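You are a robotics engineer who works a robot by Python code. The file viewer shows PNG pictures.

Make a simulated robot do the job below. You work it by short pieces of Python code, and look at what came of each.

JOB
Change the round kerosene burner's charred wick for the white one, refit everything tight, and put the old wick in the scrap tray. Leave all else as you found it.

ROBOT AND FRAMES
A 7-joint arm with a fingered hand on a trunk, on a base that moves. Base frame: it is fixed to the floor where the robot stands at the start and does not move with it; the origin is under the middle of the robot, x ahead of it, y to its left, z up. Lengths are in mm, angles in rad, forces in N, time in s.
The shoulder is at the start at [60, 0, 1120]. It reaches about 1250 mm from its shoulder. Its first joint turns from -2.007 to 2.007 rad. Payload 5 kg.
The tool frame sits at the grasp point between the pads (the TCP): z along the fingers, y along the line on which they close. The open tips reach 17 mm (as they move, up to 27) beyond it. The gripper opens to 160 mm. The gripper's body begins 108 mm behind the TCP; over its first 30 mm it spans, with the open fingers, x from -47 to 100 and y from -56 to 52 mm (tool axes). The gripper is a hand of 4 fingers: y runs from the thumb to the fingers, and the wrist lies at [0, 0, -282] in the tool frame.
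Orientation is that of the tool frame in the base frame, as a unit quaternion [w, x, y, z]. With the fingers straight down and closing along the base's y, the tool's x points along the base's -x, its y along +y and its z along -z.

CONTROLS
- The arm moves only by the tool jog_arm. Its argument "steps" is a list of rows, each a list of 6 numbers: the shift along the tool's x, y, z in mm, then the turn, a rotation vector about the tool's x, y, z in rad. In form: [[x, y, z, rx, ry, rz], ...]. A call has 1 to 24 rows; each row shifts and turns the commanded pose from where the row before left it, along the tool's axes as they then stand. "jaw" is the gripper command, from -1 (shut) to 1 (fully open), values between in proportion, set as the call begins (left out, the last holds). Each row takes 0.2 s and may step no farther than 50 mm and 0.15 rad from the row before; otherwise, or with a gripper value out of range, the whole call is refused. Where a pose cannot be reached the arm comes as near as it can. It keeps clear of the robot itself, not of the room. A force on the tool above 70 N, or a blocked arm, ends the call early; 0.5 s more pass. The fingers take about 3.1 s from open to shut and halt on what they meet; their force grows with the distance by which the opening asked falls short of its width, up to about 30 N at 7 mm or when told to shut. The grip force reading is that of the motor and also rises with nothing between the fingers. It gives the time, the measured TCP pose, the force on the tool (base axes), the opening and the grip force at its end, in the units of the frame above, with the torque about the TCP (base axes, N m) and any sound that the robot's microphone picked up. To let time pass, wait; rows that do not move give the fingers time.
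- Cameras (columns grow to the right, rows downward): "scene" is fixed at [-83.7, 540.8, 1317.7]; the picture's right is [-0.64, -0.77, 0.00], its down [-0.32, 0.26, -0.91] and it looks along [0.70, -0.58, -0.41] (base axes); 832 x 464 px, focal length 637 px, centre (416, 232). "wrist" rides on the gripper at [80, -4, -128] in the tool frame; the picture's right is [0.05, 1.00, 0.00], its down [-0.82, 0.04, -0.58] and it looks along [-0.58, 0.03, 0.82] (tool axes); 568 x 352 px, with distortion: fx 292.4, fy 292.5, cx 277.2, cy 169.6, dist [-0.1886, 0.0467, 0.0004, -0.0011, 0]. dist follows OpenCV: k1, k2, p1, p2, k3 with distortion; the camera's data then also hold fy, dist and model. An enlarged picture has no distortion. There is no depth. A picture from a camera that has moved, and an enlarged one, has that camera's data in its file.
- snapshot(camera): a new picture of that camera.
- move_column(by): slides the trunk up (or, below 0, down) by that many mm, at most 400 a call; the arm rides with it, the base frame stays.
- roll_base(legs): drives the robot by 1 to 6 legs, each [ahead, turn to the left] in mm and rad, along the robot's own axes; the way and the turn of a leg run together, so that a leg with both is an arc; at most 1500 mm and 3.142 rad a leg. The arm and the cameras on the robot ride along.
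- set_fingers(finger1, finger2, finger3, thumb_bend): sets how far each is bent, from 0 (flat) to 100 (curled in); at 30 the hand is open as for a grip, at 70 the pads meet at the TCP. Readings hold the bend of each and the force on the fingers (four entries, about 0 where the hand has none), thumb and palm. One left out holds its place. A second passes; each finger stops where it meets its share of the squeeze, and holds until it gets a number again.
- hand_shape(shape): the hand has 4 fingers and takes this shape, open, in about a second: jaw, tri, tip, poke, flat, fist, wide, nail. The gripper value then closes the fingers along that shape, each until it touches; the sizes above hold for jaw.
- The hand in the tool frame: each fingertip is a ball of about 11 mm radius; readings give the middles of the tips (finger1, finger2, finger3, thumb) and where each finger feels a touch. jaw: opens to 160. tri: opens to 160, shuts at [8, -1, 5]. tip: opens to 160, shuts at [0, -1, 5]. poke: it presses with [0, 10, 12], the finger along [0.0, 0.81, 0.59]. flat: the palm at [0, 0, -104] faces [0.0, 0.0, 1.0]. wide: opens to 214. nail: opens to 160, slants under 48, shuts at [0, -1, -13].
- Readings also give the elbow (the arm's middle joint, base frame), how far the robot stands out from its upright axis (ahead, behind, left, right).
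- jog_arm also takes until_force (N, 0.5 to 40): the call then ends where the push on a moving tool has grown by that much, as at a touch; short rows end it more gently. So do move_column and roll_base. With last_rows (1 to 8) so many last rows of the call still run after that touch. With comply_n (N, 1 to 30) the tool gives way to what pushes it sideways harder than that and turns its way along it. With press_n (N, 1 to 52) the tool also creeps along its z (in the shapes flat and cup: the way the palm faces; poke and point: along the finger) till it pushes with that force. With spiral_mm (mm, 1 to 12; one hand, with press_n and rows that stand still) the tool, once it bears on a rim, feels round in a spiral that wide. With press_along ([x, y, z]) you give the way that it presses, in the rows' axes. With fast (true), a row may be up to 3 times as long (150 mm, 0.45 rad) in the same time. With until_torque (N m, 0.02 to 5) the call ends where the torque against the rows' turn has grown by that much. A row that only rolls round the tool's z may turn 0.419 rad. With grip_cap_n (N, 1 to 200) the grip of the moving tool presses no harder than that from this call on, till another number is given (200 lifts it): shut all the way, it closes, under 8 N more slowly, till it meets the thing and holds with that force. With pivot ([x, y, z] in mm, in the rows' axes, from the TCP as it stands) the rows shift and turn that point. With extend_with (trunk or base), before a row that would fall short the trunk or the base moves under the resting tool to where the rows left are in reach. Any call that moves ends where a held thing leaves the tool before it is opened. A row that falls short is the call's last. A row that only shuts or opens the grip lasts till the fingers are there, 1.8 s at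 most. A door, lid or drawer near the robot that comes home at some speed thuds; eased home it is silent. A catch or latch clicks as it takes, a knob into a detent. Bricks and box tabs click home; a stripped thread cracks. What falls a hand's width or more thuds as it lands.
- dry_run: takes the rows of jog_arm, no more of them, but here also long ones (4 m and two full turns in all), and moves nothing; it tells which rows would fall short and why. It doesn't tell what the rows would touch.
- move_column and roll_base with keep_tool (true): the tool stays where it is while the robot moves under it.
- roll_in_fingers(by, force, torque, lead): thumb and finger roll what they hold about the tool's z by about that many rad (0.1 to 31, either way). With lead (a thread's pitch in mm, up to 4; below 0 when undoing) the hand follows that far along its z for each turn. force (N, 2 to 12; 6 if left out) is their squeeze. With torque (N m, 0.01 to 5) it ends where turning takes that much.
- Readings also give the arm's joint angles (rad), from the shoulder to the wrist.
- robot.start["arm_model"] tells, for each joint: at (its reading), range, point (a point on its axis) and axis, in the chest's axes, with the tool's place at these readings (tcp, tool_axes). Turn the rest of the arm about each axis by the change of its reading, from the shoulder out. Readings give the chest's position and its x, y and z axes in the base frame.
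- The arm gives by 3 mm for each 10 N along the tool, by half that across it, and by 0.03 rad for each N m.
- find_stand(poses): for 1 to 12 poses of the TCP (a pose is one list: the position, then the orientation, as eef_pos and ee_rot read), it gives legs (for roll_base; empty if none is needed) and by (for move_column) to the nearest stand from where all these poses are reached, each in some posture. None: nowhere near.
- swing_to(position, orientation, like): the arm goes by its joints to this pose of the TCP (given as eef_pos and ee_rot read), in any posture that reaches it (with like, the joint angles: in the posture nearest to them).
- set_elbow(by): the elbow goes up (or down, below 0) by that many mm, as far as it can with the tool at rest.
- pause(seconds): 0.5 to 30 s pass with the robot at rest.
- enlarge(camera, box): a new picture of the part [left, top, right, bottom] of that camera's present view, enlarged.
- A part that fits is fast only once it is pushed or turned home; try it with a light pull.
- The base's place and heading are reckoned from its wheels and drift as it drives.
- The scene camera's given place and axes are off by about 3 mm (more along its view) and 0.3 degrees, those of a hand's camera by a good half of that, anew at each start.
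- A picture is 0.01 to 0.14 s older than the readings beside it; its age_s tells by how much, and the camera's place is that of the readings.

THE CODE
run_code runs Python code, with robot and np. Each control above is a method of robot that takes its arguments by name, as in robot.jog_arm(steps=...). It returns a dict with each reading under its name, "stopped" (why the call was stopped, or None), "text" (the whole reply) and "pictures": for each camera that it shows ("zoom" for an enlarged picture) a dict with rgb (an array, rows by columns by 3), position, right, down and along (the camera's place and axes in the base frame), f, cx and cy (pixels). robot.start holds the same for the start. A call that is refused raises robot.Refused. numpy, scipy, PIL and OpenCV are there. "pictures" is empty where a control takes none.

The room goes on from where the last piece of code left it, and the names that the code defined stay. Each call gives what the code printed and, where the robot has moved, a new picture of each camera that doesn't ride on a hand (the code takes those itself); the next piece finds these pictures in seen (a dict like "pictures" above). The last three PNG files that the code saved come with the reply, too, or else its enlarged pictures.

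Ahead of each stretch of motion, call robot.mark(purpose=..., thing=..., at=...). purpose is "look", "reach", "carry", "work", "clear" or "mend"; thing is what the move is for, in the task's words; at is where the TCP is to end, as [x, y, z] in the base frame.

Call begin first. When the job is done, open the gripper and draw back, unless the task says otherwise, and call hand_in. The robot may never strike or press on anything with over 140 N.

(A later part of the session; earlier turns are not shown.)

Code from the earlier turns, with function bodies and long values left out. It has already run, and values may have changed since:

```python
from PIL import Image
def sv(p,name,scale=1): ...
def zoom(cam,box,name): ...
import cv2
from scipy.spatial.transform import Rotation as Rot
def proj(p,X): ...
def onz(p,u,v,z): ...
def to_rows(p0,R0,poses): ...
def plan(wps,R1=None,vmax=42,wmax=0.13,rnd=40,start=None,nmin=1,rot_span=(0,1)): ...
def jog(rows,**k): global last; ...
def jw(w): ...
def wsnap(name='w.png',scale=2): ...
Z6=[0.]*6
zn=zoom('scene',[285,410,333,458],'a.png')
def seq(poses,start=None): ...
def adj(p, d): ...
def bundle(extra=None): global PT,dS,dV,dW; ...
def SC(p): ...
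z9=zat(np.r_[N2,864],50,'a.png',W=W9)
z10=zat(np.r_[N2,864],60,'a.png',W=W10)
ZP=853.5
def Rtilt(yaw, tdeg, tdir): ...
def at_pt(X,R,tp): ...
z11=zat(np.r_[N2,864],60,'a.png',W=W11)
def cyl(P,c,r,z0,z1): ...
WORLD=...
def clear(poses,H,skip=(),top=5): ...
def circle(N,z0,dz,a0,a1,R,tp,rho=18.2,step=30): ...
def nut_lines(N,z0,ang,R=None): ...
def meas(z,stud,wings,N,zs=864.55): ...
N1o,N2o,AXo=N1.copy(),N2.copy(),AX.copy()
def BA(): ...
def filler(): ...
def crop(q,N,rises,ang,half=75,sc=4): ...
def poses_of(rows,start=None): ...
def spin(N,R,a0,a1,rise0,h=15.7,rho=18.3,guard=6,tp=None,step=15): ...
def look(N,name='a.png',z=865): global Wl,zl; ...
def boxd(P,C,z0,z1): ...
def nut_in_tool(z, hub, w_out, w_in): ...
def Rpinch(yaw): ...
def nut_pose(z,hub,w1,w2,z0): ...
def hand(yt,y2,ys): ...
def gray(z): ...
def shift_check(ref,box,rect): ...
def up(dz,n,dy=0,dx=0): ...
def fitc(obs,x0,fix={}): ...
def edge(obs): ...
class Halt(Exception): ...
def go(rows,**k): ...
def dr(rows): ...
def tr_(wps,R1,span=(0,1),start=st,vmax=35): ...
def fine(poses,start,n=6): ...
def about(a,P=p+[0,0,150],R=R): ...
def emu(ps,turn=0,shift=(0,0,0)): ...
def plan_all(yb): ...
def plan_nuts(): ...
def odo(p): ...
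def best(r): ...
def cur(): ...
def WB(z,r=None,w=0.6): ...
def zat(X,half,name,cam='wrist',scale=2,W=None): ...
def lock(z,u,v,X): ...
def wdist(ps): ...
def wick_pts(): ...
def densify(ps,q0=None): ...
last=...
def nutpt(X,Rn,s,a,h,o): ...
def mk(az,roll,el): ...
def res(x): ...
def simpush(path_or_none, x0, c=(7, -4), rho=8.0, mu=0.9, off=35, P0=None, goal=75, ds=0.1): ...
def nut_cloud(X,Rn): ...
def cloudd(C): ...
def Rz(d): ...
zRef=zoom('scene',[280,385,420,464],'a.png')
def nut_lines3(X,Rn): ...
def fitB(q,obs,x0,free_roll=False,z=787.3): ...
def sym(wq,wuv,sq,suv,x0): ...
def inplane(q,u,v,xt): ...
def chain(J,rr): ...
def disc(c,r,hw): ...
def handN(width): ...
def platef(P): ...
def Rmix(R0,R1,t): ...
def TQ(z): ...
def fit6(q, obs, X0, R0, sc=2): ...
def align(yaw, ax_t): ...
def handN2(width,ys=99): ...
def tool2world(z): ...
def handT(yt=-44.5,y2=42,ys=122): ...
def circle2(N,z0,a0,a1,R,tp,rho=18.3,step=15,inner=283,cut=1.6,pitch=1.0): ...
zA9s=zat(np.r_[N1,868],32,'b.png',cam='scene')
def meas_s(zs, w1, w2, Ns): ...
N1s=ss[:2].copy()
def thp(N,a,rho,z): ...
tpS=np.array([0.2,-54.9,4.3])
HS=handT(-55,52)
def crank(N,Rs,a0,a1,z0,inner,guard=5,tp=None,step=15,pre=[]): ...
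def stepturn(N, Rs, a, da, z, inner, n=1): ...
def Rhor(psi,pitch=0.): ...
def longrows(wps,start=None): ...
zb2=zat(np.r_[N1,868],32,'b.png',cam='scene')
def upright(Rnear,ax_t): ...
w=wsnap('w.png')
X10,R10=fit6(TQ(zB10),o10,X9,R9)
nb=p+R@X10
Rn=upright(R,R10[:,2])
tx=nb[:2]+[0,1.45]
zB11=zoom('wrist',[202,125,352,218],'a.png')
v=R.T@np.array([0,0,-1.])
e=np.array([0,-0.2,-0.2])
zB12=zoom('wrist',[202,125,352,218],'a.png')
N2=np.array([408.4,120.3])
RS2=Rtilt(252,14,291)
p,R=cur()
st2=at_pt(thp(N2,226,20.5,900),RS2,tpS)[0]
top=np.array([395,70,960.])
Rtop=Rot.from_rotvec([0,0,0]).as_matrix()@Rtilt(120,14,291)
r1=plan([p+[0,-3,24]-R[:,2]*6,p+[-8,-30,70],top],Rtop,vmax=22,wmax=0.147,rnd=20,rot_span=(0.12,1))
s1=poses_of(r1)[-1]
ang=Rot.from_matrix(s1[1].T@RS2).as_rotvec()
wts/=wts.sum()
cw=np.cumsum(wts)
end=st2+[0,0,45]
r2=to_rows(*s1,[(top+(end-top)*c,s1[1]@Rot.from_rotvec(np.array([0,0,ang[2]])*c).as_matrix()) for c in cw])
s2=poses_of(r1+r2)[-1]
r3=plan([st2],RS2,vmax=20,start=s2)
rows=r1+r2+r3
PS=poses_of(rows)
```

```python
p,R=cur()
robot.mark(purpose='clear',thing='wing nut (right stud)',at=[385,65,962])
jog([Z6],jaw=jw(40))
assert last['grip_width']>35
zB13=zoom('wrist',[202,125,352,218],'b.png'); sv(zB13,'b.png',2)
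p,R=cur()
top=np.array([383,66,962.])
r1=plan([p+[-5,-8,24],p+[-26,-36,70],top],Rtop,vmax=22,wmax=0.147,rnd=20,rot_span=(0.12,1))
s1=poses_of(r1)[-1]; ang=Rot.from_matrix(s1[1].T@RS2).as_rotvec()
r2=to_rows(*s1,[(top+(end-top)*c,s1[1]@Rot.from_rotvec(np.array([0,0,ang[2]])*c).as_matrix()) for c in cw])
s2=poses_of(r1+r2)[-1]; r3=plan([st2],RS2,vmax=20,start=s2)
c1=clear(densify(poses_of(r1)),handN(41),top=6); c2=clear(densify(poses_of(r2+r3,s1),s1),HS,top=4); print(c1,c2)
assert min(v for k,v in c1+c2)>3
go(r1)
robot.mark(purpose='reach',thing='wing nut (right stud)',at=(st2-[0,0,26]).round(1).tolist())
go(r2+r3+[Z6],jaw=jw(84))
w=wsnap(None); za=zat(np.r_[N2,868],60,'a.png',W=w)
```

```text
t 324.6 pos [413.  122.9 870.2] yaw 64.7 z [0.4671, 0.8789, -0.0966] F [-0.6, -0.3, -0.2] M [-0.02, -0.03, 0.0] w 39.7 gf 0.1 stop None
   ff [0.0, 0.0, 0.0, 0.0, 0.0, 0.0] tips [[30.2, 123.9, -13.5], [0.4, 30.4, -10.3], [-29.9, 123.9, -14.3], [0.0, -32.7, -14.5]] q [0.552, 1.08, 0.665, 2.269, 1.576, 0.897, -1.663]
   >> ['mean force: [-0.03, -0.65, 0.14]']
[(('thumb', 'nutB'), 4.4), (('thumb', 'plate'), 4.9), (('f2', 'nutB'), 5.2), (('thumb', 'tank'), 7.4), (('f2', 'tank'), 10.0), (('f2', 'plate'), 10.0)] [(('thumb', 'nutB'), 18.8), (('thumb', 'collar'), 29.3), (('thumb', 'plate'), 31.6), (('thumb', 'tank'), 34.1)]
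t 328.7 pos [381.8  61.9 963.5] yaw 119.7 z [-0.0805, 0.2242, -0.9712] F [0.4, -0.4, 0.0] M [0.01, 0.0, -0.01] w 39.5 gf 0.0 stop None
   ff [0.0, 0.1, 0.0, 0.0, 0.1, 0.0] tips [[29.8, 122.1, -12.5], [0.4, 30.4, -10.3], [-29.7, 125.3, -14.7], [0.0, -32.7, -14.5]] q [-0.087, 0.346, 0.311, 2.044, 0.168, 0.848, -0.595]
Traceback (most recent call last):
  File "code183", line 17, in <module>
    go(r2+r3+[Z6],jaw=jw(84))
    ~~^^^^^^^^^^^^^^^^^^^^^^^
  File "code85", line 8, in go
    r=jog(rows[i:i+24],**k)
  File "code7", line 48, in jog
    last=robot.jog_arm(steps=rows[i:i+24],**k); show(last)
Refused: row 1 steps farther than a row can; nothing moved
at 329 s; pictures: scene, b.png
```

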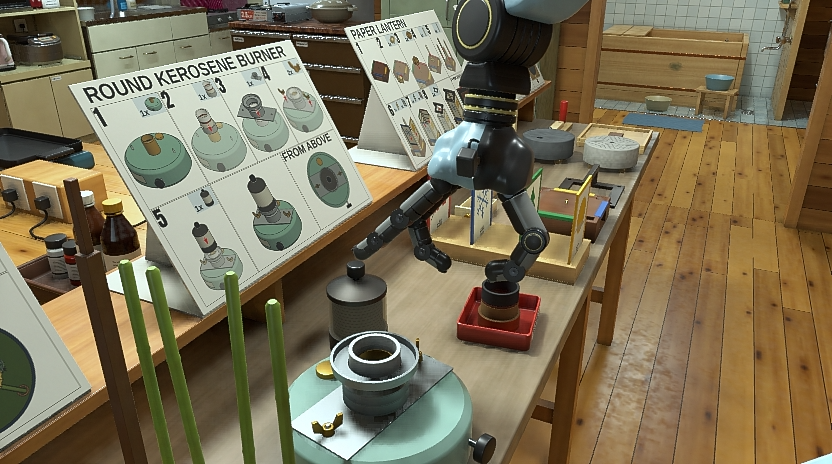

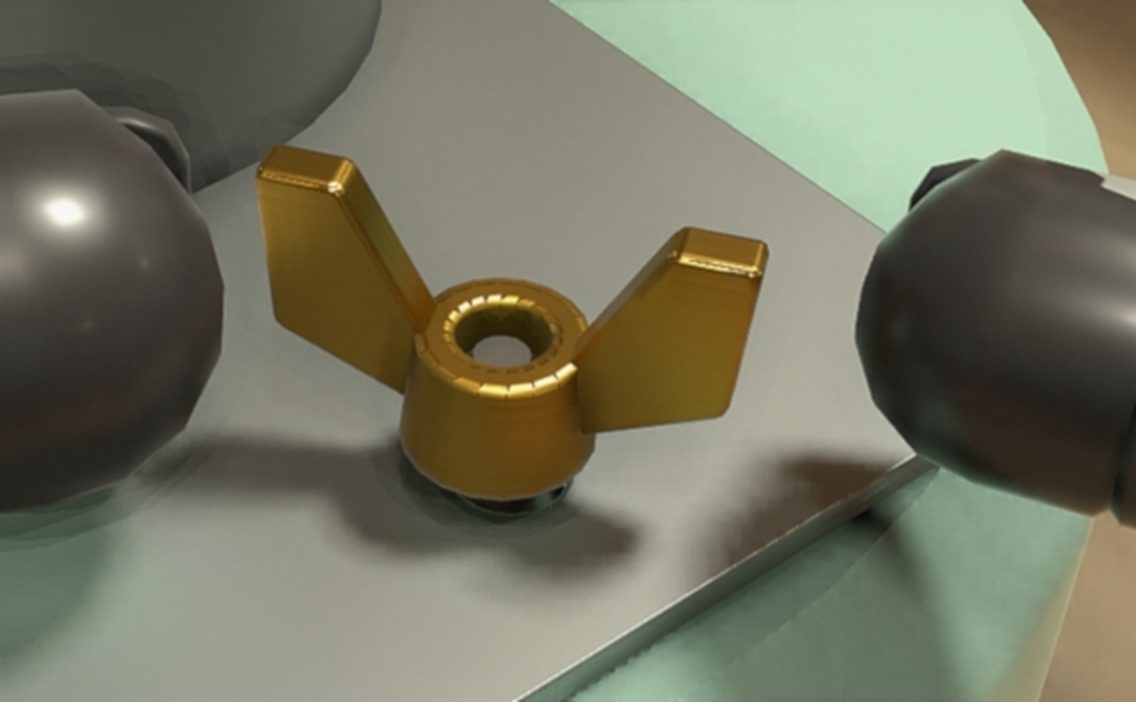

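```python
go(r2+[Z6]+r3+[Z6],jaw=jw(84),fast=True)
w=wsnap(None); za=zat(np.r_[N2,868],60,'a.png',W=w); zb=zat(np.r_[N2,868],25,'b.png',cam='scene')
p,R=cur(); print(p-st2, p+R@tpS)
```

```text
t 332.1 pos [341.6 117.6 914. ] yaw 250.7 z [-0.0898, 0.2265, -0.9699] F [0.6, -0.1, 0.7] M [0.0, -0.01, 0.0] w 83.7 gf 0.1 stop None
   ff [0.0, 0.1, 0.1, 0.1, 0.0, 0.0] tips [[29.8, 122.1, -12.5], [-0.4, 52.9, 5.7], [-29.7, 125.3, -14.7], [-0.2, -55.1, 3.7]] q [0.211, 0.473, 0.798, 2.159, -0.143, 0.693, -2.522]
[-1.56  1.44  1.58] [392.5  106.88 901.34]
at 332 s; pictures: scene, a.png, b.png
```

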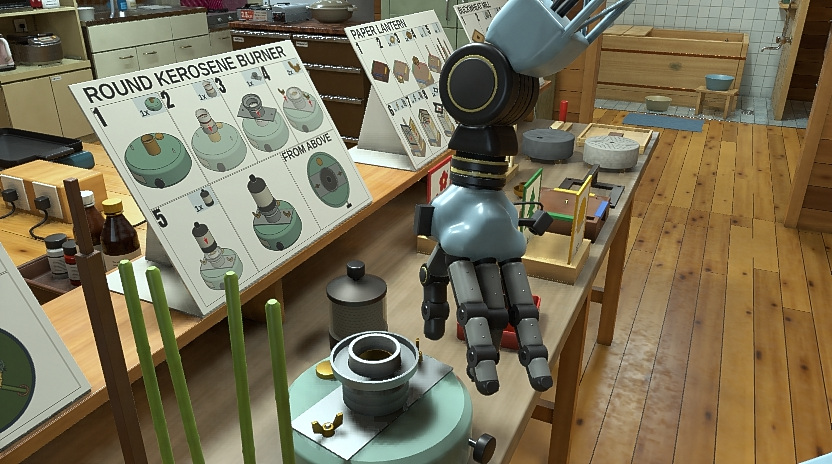

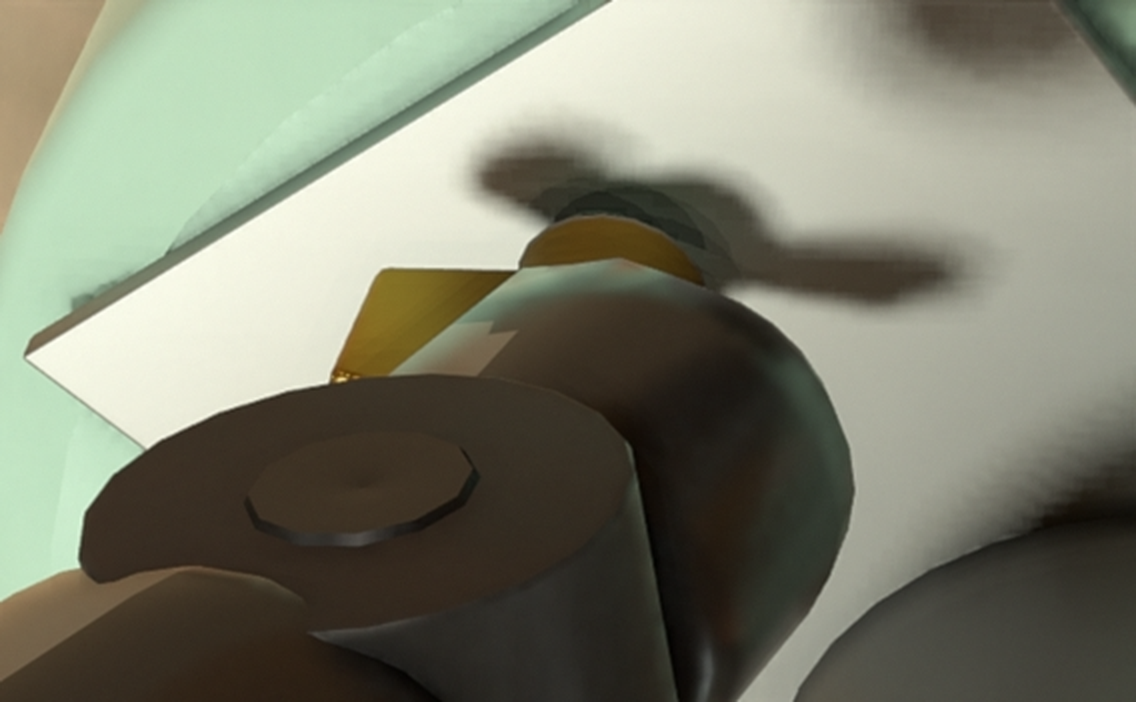

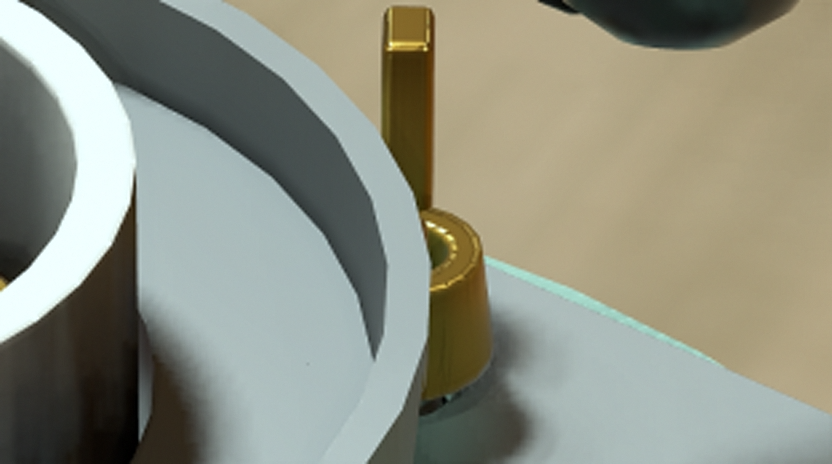

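```python
q=WB(za); f_,r_=fitc([(q,np.array([(521,262),(545,228),(600,214),(660,232),(704,283)])/2)],[*N2,857.5,6.7],{2:857.5,3:6.7}); print(f_,r_)
N2=0.5*(N2+f_[:2]) if np.linalg.norm(f_[:2]-N2)<3 else N2; print(N2)
tpS=np.array([0,-55.0,4.0])
robot.mark(purpose='work',thing='wing nut (right stud)',at=at_pt(thp(N2,150,18.3,870),RS2,tpS)[0].round(1).tolist())
pre=[at_pt(thp(N2,226,r,z),RS2,tpS) for r,z in ((20,893),(19.5,886),(19,881),(18.6,877))]
crank(N2,RS2,226,-30,874.2,103,pre=pre)
w=wsnap(None); za=zat(np.r_[N2,868],60,'a.png',W=w); zb=zat(np.r_[N2,868],25,'b.png',cam='scene')
print(shift_check(zRef,[280,385,420,464],(360,405,470,462)))
```

```text
[408.79 120.36 857.5    6.7 ] [ 0.2  0.4 -0.  -0.6  0.8]
[408.6  120.33]
t 334.5 pos [342.7 122.3 887. ] yaw 250.7 z [-0.0811, 0.2182, -0.9725] F [-1.3, -2.1, 0.4] M [-0.03, 0.01, -0.05] w 84.2 gf 0.0 stop stopped in row 8: the force on the tool changed by as much as was asked; the commanded pose now lies on the row's line, as far along as the tool got
   ff [0.0, 0.1, 0.0, 0.1, 1.2, 0.0] tips [[29.8, 122.1, -12.5], [-0.4, 52.9, 5.7], [-29.7, 125.3, -14.7], [-0.2, -55.1, 3.7]] q [0.168, 0.513, 0.757, 2.175, -0.19, 0.632, -2.48]
   >> ['touch: [-, -, -, [-8.0, -63.4, 13.6]]', "stopped in row 8: the force on the tool changed by as much as was asked; the commanded pose now lies on the row's line, as far along as the tool got"]
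thumb [-15.8  -11.05  21.07] angle 215 rho 19.3
(0, 0, 1.0)
at 334 s; pictures: scene, a.png, b.png
```

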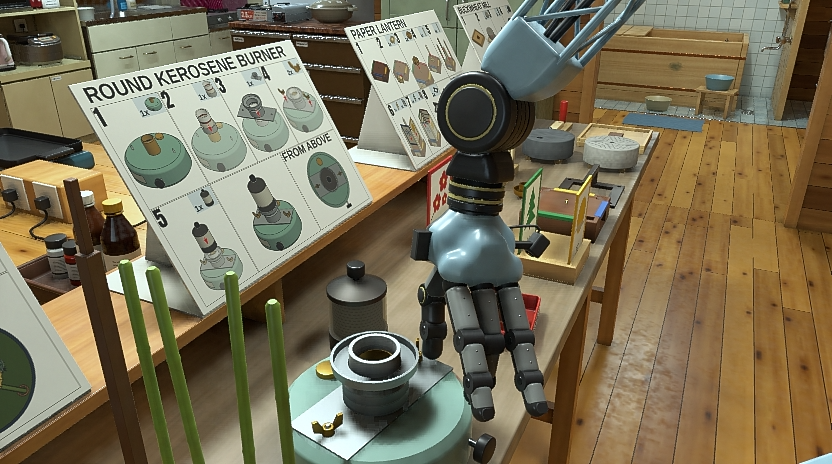

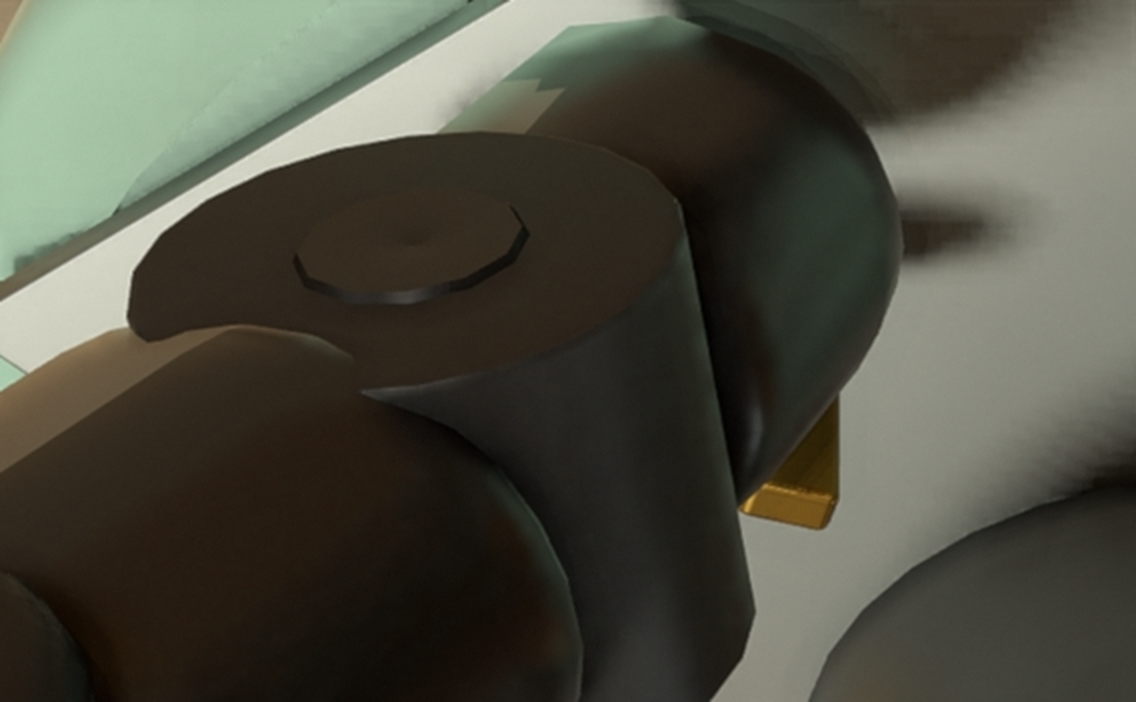

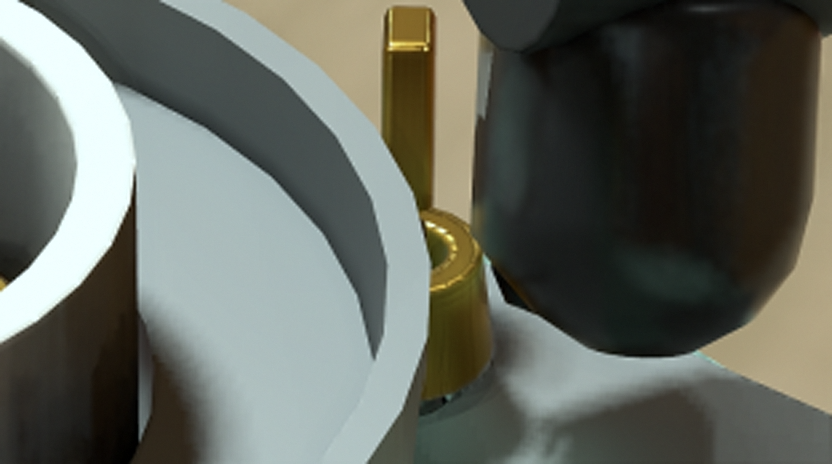

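```python
def circle2(N,z0,a0,a1,R,tp,rho=18.3,step=15,inner=283,cut=1.6,pitch=1.0):
    n=int(np.ceil(abs(a1-a0)/step)); A=np.linspace(a0,a1,n+1); out=[]
    for a in A:
        r=rho-cut*max(0,np.cos(np.radians(a-inner)))**2+(2.4*max(0,np.cos(np.radians(a-200)))**3 if inner==103 else 0)
        out.append(at_pt([N[0]+r*np.cos(np.radians(a)),N[1]+r*np.sin(np.radians(a)),z0+pitch*(a-a0)/360.],R,tp))
    return out
crank(N2,RS2,222,-30,875.0,103)
w=wsnap(None); za=zat(np.r_[N2,868],60,'a.png',W=w); zb=zat(np.r_[N2,868],25,'b.png',cam='scene')
print(shift_check(zRef,[280,385,420,464],(360,405,470,462)))
```

```text
t 338.4 pos [372.9 123.4 885.4] yaw 251.4 z [-0.0848, 0.2306, -0.9693] F [2.2, 1.2, 0.0] M [0.03, -0.02, 0.06] w 84.8 gf 0.1 stop None
   ff [0.0, 0.1, 0.1, 0.0, 2.1, 0.1] tips [[29.8, 122.1, -12.5], [-0.4, 52.9, 5.7], [-29.7, 125.3, -14.7], [0.6, -55.5, 4.0]] q [0.159, 0.567, 0.752, 2.094, -0.213, 0.672, -2.489]
   >> ['touch: [-, -, -, [7.4, -47.9, 3.8]]']
thumb [16.48 -9.48 19.52] angle 330 rho 19.0
(0, 0, 1.0)
at 338 s; pictures: scene, a.png, b.png
```

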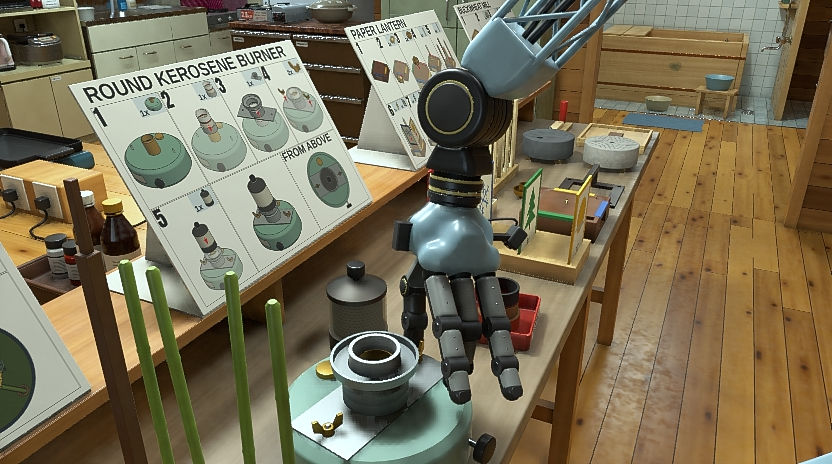

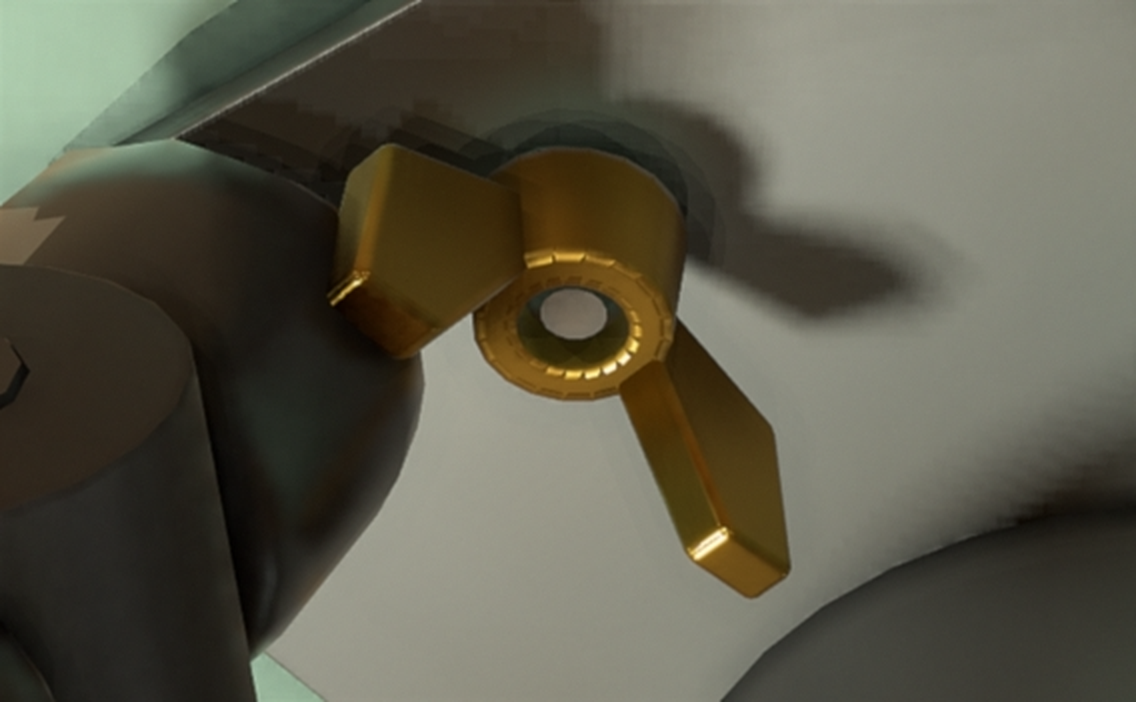

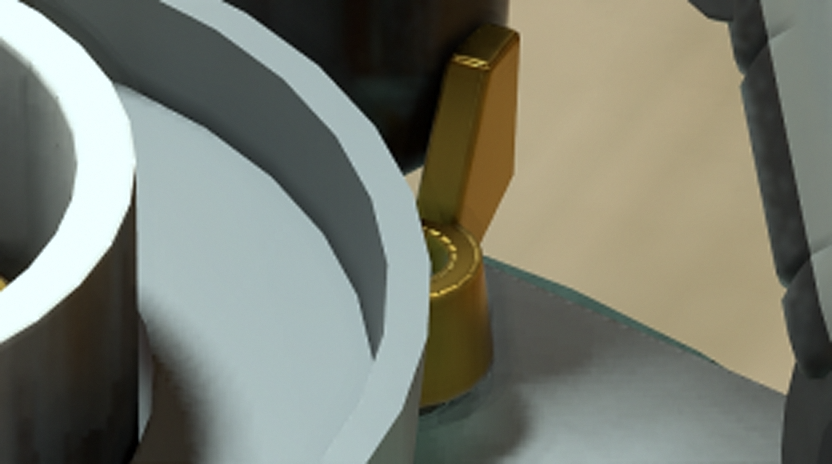

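```python
for k in range(3):
    crank(N2,RS2,330,330-360,874.2-k,103)
    if last['stopped']: break
w=wsnap(None); za=zat(np.r_[N2,868],60,'a.png',W=w); zb=zat(np.r_[N2,868],25,'b.png',cam='scene')
print(shift_check(zRef,[280,385,420,464],(360,405,470,462)))
```

```text
t 343.8 pos [373.9 124.4 884.1] yaw 251.2 z [-0.0891, 0.2271, -0.9698] F [0.8, 1.9, 0.4] M [0.04, -0.03, 0.12] w 86.2 gf 0.0 stop None
   ff [0.0, 0.0, 0.1, 0.0, 2.1, 0.1] tips [[29.5, 121.7, -13.5], [-0.4, 52.9, 5.7], [-29.7, 125.3, -14.7], [-0.1, -57.8, 4.4]] q [0.148, 0.562, 0.747, 2.093, -0.209, 0.677, -2.484]
   >> ['touch: [-, -, -, [6.8, -48.2, 4.6]]']
thumb [16.19 -7.87 18.81] angle 334 rho 18.0
t 349.2 pos [373.2 123.6 886.7] yaw 250.8 z [-0.0856, 0.227, -0.9701] F [1.1, 0.7, -0.7] M [-0.02, 0.0, 0.13] w 86.2 gf 0.1 stop None
   ff [0.1, 0.1, 0.0, 0.0, 2.1, 0.0] tips [[31.4, 122.9, -12.9], [-0.4, 52.9, 5.7], [-29.7, 125.3, -14.7], [-0.1, -57.8, 4.4]] q [0.159, 0.562, 0.757, 2.096, -0.216, 0.675, -2.47]
   >> ['touch: [-, -, -, [6.8, -49.0, 4.2]]']
thumb [15.81 -9.52 20.19] angle 329 rho 18.5
t 354.7 pos [373.1 122.9 883.3] yaw 250.9 z [-0.0859, 0.227, -0.9701] F [1.4, 1.3, 0.8] M [0.01, -0.01, 0.09] w 84.6 gf 0.1 stop None
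   ff [0.1, 0.1, 0.0, 0.0, 2.1, 0.0] tips [[31.4, 122.9, -12.9], [-0.4, 52.9, 5.7], [-29.7, 125.3, -14.7], [-0.2, -55.8, 4.2]] q [0.152, 0.567, 0.749, 2.094, -0.216, 0.668, -2.477]
   >> ['touch: [-, -, -, [7.2, -47.4, 3.3]]']
thumb [18.26 -8.44 18.06] angle 335 rho 20.1
(0, 0, 1.0)
at 355 s; pictures: scene, a.png, b.png
```

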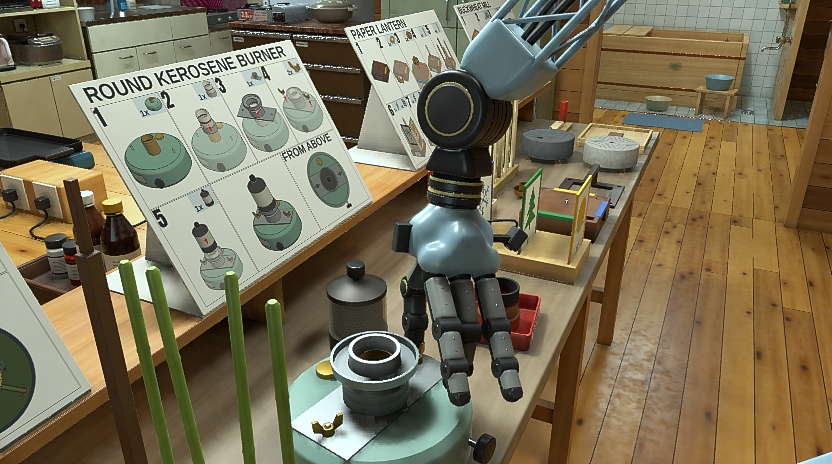

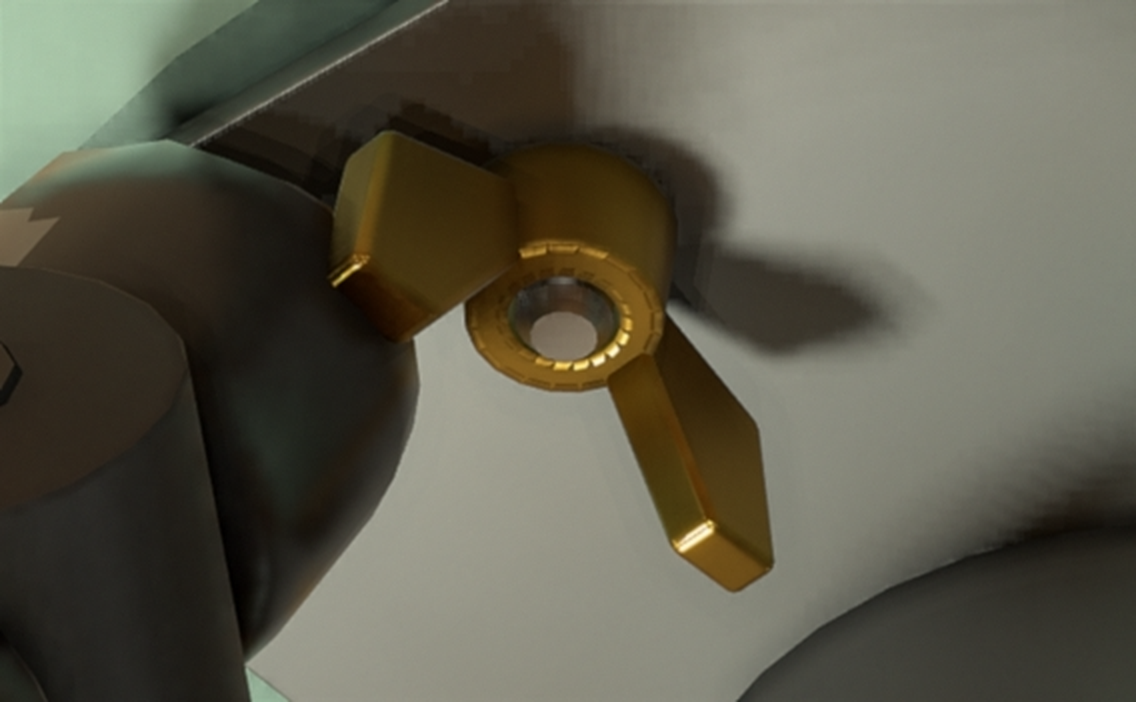

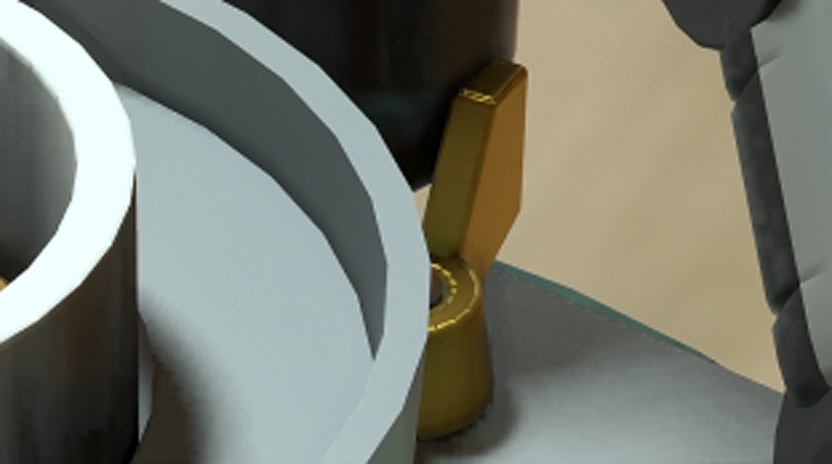

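```python
crank(N2,RS2,330,186,871.2,103)
aa=186; log=[]
for k in range(6):
    if last['stopped']: break
    jog(stepturn(N2,RS2,aa,-10,870.8,103,n=2)+[Z6],until_force=4); aa-=10
    z_=robot.enlarge(camera='scene',box=[392,335,442,363])['pictures']['zoom']; log.append((aa,last['finger forces'][4],z_))
    if last['finger forces'][4]>4.3: break
print([(a,f) for a,f,_ in log])
Image.fromarray(np.hstack([z['rgb'][:,300:620] for _,_,z in log]).astype('uint8')).save('b.png')
w=wsnap(None); za=zat(np.r_[N2,868],60,'a.png',W=w)
print(shift_check(zRef,[280,385,420,464],(360,405,470,462)))
```

```text
t 357.2 pos [331.5 129.6 884.3] yaw 250.6 z [-0.0841, 0.2256, -0.9706] F [0.0, -1.6, -0.5] M [-0.05, 0.03, -0.11] w 81.8 gf 0.0 stop None
   ff [0.0, 0.1, 0.0, 0.1, 1.6, 0.0] tips [[31.4, 122.9, -12.9], [-0.4, 52.9, 5.7], [-29.7, 125.3, -14.7], [0.0, -53.2, 3.9]] q [0.173, 0.517, 0.777, 2.192, -0.199, 0.618, -2.459]
   >> ['touch: [-, -, -, [-11.3, -58.9, 4.1]]']
thumb [-23.58  -3.2   17.79] angle 188 rho 23.8
t 358.0 pos [333.7 133.5 883.9] yaw 250.6 z [-0.0841, 0.2256, -0.9706] F [-1.9, -0.9, -0.1] M [-0.01, 0.0, -0.14] w 83.3 gf 0.0 stop None
   ff [0.1, 0.1, 0.0, 0.0, 2.2, 0.0] tips [[31.4, 122.9, -12.9], [-0.4, 52.9, 5.7], [-29.7, 125.3, -14.7], [0.1, -54.3, 4.6]] q [0.166, 0.518, 0.777, 2.189, -0.199, 0.616, -2.452]
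   >> ['touch: [-, -, -, [-9.7, -60.0, 5.0]]']
t 358.7 pos [335.6 134.8 881.7] yaw 250.5 z [-0.0839, 0.2258, -0.9706] F [-2.1, -1.6, -0.3] M [-0.05, 0.08, -0.2] w 84.8 gf 0.1 stop None
   ff [0.1, 0.0, 0.0, 0.0, 3.0, 0.1] tips [[31.4, 122.9, -12.9], [-0.4, 52.9, 5.7], [-29.7, 125.3, -14.7], [0.3, -55.3, 4.7]] q [0.145, 0.513, 0.757, 2.183, -0.18, 0.618, -2.464]
   >> ['touch: [-, -, -, [-7.3, -66.0, 7.8]]']
t 359.7 pos [337.3 137.6 882.8] yaw 250.5 z [-0.0839, 0.2258, -0.9706] F [-0.6, -1.6, -0.5] M [-0.04, 0.04, -0.14] w 83.3 gf 0.0 stop None
   ff [0.1, 0.1, 0.1, 0.0, 1.9, 0.1] tips [[31.4, 122.9, -12.9], [-0.4, 52.9, 5.7], [-29.7, 125.3, -14.7], [0.3, -55.3, 4.7]] q [0.138, 0.517, 0.756, 2.18, -0.182, 0.618, -2.459]
   >> ['touch: [-, -, -, [-8.3, -64.9, 8.0]]']
t 360.5 pos [338.4 139.5 883.4] yaw 250.4 z [-0.0864, 0.2262, -0.9702] F [-3.0, -2.4, 1.1] M [-0.05, 0.03, -0.2] w 83.2 gf 0.0 stop None
   ff [0.0, 0.0, 0.0, 0.1, 3.7, 0.0] tips [[31.4, 122.9, -12.9], [-0.4, 52.9, 5.7], [-29.7, 125.3, -14.7], [0.6, -54.4, 4.3]] q [0.131, 0.52, 0.754, 2.173, -0.183, 0.62, -2.452]
   >> ['touch: [-, -, -, [-7.7, -65.4, 8.2]]']
t 361.4 pos [341.2 142.3 882.7] yaw 250.2 z [-0.086, 0.2263, -0.9703] F [-4.7, -3.4, -0.6] M [-0.04, 0.02, -0.3] w 83.2 gf 0.0 stop None
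   ff [0.0, 0.0, 0.0, 0.0, 5.5, 0.1] tips [[31.4, 122.9, -12.9], [-0.4, 52.9, 5.7], [-29.7, 125.3, -14.7], [0.6, -54.4, 4.3]] q [0.126, 0.522, 0.752, 2.168, -0.185, 0.623, -2.445]
   >> ['touch: [-, -, -, [-5.5, -65.1, 2.3]]']
[(176, 2.2), (166, 3.0), (156, 1.9), (146, 3.7), (136, 5.5)]
(0, 0, 0.99)
at 361 s; pictures: scene, b.png, a.png
```

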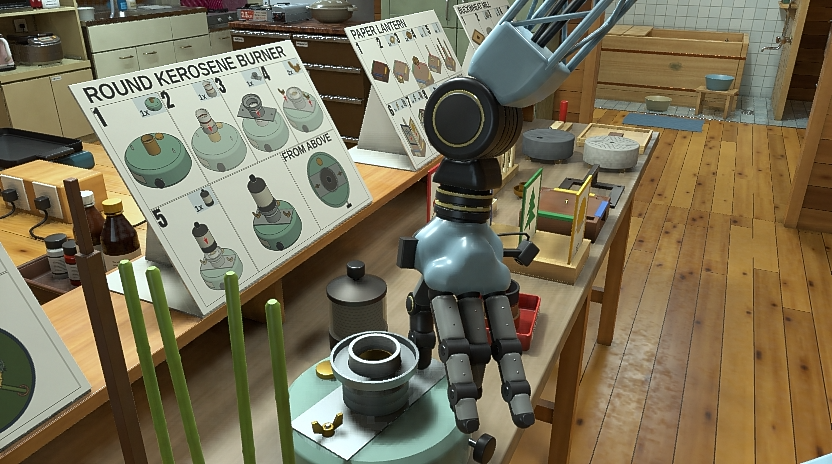

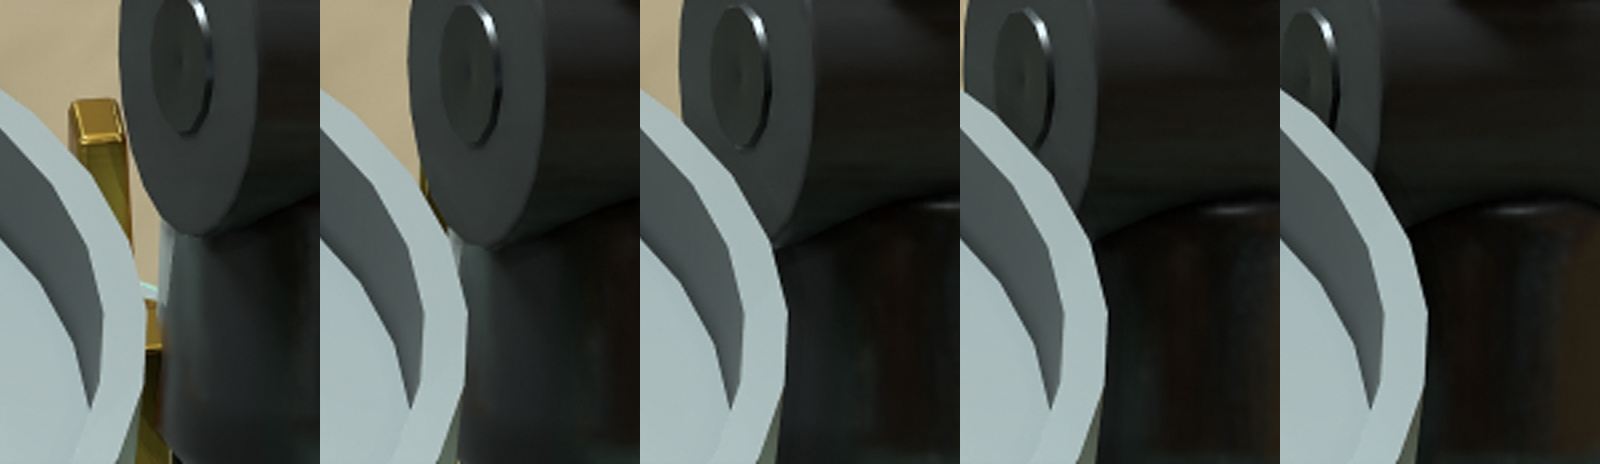

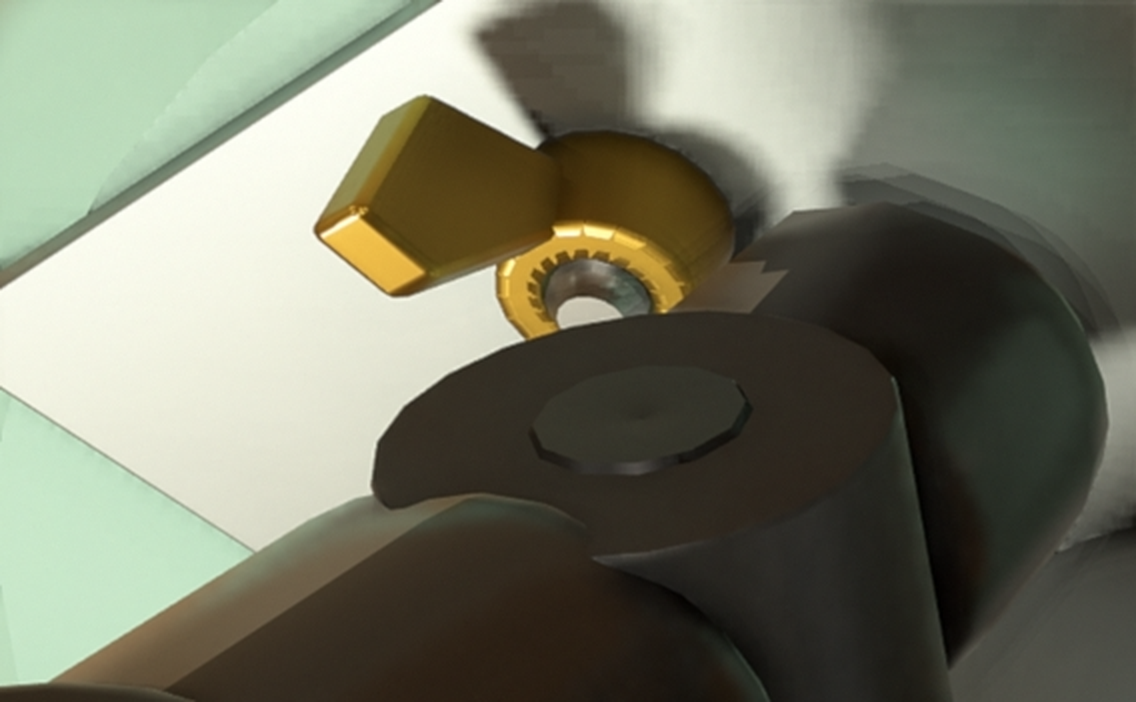

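```python
def wing_ang(z,top,hub,N,rise=0):
    q=WB(z); a=onz(q,top[0]/2,top[1]/2,ZP+19.7+rise); c=onz(q,hub[0]/2,hub[1]/2,ZP+8.6+rise); d=(a-c)[:2]; return round(np.degrees(np.arctan2(d[1],d[0]))%360,1),round(np.linalg.norm(d),1)
print(wing_ang(za,(370,250),(595,295),N2)); za_55=za
jog(stepturn(N2,RS2,aa,-8,870.8,103,n=2)+[Z6],until_force=3); aa-=8
w=wsnap(None); za=zat(np.r_[N2,868],60,'a.png',W=w)
print(shift_check(zRef,[280,385,420,464],(360,405,470,462)))
```

```text
(np.float64(280.3), np.float64(14.0))
t 362.2 pos [341.8 143.  882.7] yaw 250.2 z [-0.0876, 0.2252, -0.9704] F [-6.5, -3.8, -0.1] M [-0.06, 0.03, -0.28] w 82.6 gf 0.0 stop None
   ff [0.0, 0.0, 0.0, 0.1, 6.7, 0.0] tips [[31.4, 122.9, -12.9], [-0.4, 52.9, 5.7], [-29.7, 125.3, -14.7], [0.6, -54.4, 4.3]] q [0.124, 0.525, 0.75, 2.164, -0.185, 0.625, -2.443]
   >> ['touch: [-, -, -, [-6.0, -66.0, 0.0]]']
(0, 0, 1.0)
at 362 s; pictures: scene, a.png
```

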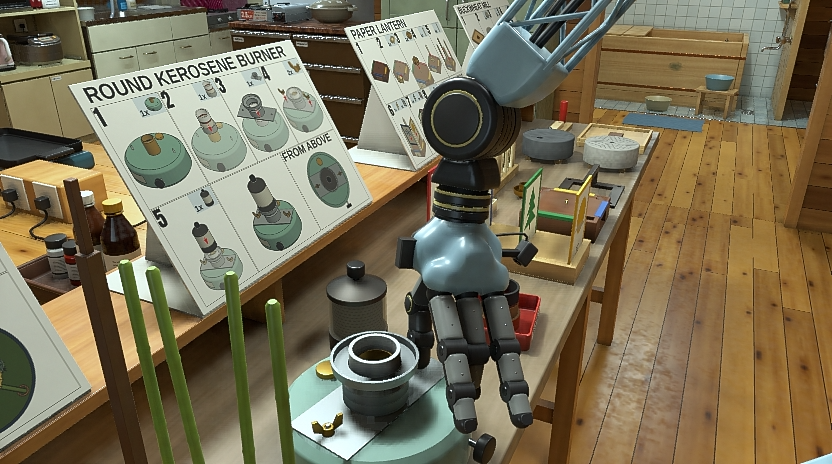

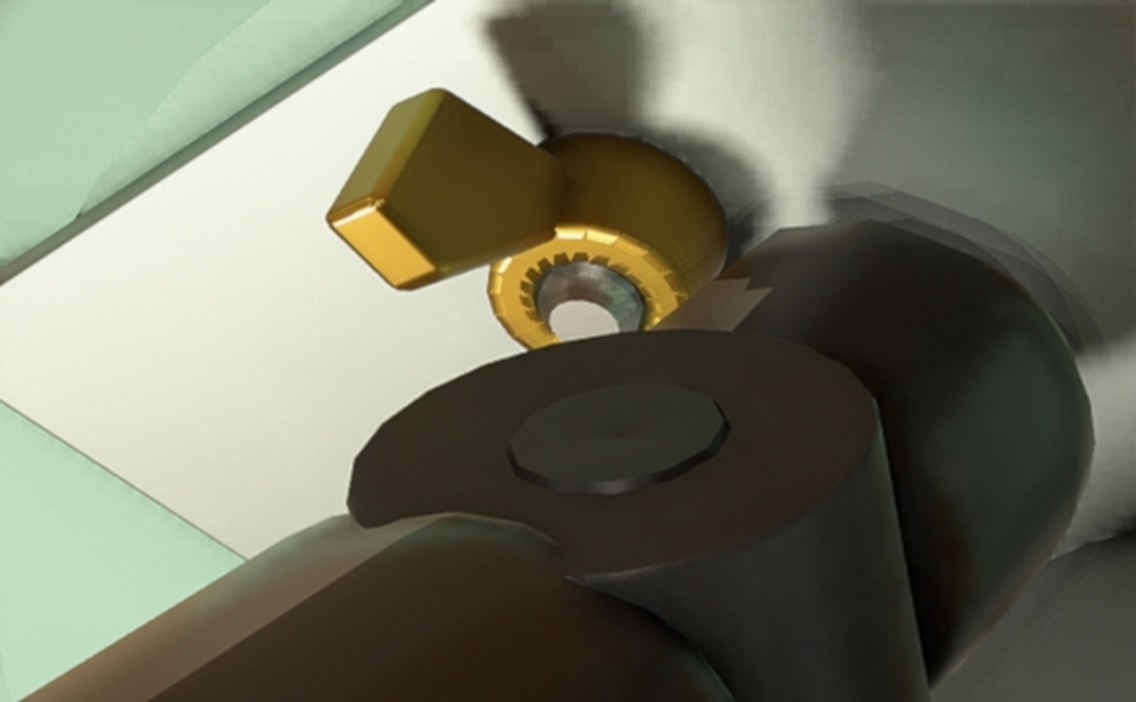

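```python
print(wing_ang(za,(384,243),(587,299),N2)); za_67=za
robot.mark(purpose='clear',thing='wing nut (right stud)',at=at_pt(thp(N2,165,20,871),RS2,tpS)[0].round(1).tolist())
jog(stepturn(N2,RS2,aa,32,870.8,103,n=2)+[Z6],until_force=12); aa+=32
w=wsnap(None); za=zat(np.r_[N2,868],60,'a.png',W=w)
```

```text
(np.float64(273.8), np.float64(13.9))
t 363.4 pos [337.7 138.5 883.9] yaw 250.8 z [-0.0844, 0.2255, -0.9706] F [-0.1, -0.8, 0.4] M [-0.01, 0.02, 0.01] w 85.3 gf 0.2 stop None
   ff [0.0, 0.1, 0.0, 0.0, 0.0, 0.0] tips [[31.4, 122.9, -12.9], [-0.4, 52.9, 5.7], [-29.7, 125.3, -14.7], [-0.1, -55.1, 3.6]] q [0.141, 0.517, 0.759, 2.18, -0.185, 0.618, -2.461]
at 363 s; pictures: scene, a.png
```

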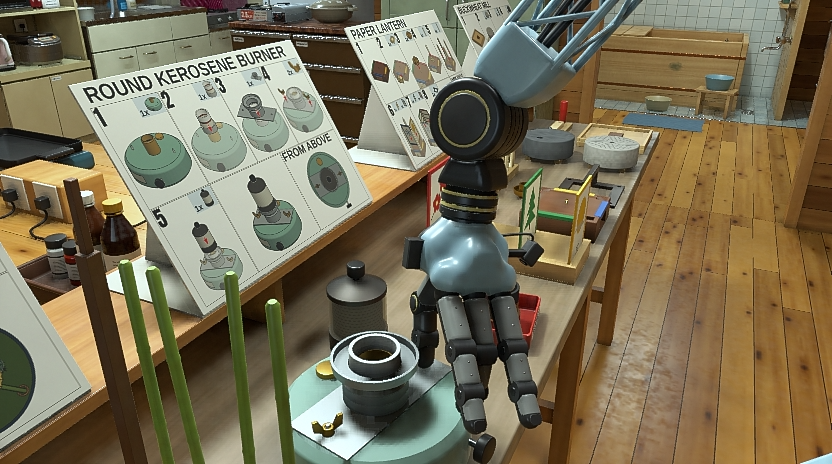

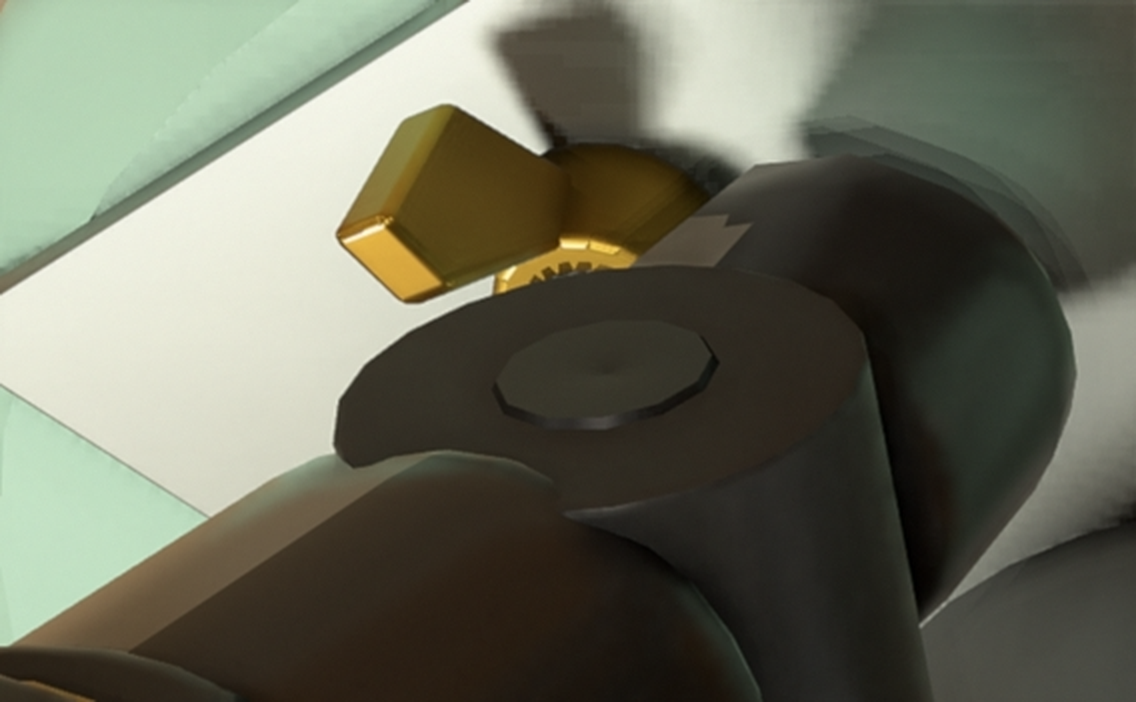

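```python
print(wing_ang(za,(392,258),(591,311),N2))
a0=np.radians(110.8); N1o=np.array(AXo[:2])+78*np.array([np.cos(a0),np.sin(a0)]); N2o=2*np.array(AXo[:2])-N1o
cands=[]
for k,v in list(globals().items()):
    if isinstance(v,dict) and 'rgb' in v and 'f' in v:
        sc=v['rgb'].shape[1]==832
        try: q=SC(v) if sc else adj(v,dW)
        except Exception: continue
        for nm,N in (('N1o',N1o),('N2o',N2o)):
            X=np.r_[N,863]; u,vv=proj(q,X)[0]; d=(X-np.array(v['position']))@np.array(v['along'])
            if d>0 and 20<u<v['rgb'].shape[1]-20 and 20<vv<v['rgb'].shape[0]-20 and v['f']/d>4: cands.append((k,nm,'scene' if sc else 'wrist',round(v['f']/d,1),round(u),round(vv)))
print(cands)
```

```text
(np.float64(272.7), np.float64(14.4))
[('z1b', 'N1o', 'wrist', np.float64(4.8), 251, 233), ('z1c', 'N2o', 'wrist', np.float64(4.9), 243, 51), ('zs_n', 'N1o', 'scene', np.float64(5.8), 346, 301), ('zs_c', 'N2o', 'scene', np.float64(4.8), 580, 217), ('zs4', 'N2o', 'scene', np.float64(4.8), 580, 217), ('zs7', 'N2o', 'scene', np.float64(4.8), 609, 188), ('zn', 'N1o', 'scene', np.float64(9.5), 408, 254), ('q', 'N2o', 'wrist', np.float64(5.8), 278, 324), ('z9', 'N2o', 'wrist', np.float64(7.8), 284, 179), ('zc9', 'N2o', 'wrist', np.float64(5.1), 288, 210), ('z10', 'N2o', 'wrist', np.float64(8.5), 285, 173), ('z11', 'N2o', 'wrist', np.float64(8.5), 288, 172), ('qn', 'N1o', 'scene', np.float64(9.5), 369, 277), ('z12', 'N2o', 'wrist', np.float64(8.2), 292, 174), ('z13', 'N2o', 'wrist', np.float64(8.3), 298, 178), ('zs14n', 'N1o', 'scene', np.float64(5.8), 170, 301), ('z17', 'N2o', 'wrist', np.float64(5.0), 261, 331), ('zs18', 'N1o', 'scene', np.float64(5.8), 170, 301), ('zs', 'N2o', 'scene', np.float64(4.8), 58, 333), ('refz', 'N1o', 'scene', np.float64(5.8), 170, 301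), ('zF', 'N2o', 'wrist', np.float64(4.1), 59, 121), ('zF2', 'N2o', 'wrist', np.float64(4.1), 58, 240), ('zC3s', 'N1o', 'scene', np.float64(5.8), 53, 301), ('zC4s', 'N1o', 'scene', np.float64(5.8), 53, 301), ('zRef', 'N1o', 'scene', np.float64(5.8), 170, 301), ('zA9', 'N1o', 'wrist', np.float64(6.6), 183, 313), ('zA9s', 'N1o', 'scene', np.float64(12.6), 147, 429), ('zb2', 'N1o', 'scene', np.float64(12.6), 173, 416), ('zB10', 'N2o', 'wrist', np.float64(5.4), 262, 137), ('zs10', 'N2o', 'scene', np.float64(9.8), 50, 361), ('zB11', 'N2o', 'wrist', np.float64(5.8), 269, 78)]
at 363 s; pictures: none, as the robot has not moved
```

```python
def crop(z,X,half=17,out=600,sc=True):
    q=SC(z) if sc else adj(z,dW); u,v=proj(q,X)[0]; d=(X-np.array(z['position']))@np.array(z['along']); s=z['f']/d; k=out/(2*half*s)
    M=np.array([[k,0,out/2-k*u],[0,k,out/2-k*v]]); return cv2.warpAffine(np.ascontiguousarray(z['rgb']).astype('uint8'),M,(out,out),flags=cv2.INTER_CUBIC)
Image.fromarray(np.hstack([crop(zn,np.r_[N1o,863]),crop(zb2,np.r_[N1s,863]),crop(zA9s,np.r_[N1s,863])])).save('a.png')
Image.fromarray(np.hstack([crop(z,np.r_[N2o,863],sc=False) for z in (z9,z10,z11)])).save('b.png')
```

```text
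at 363 s; pictures: a.png, b.png
```

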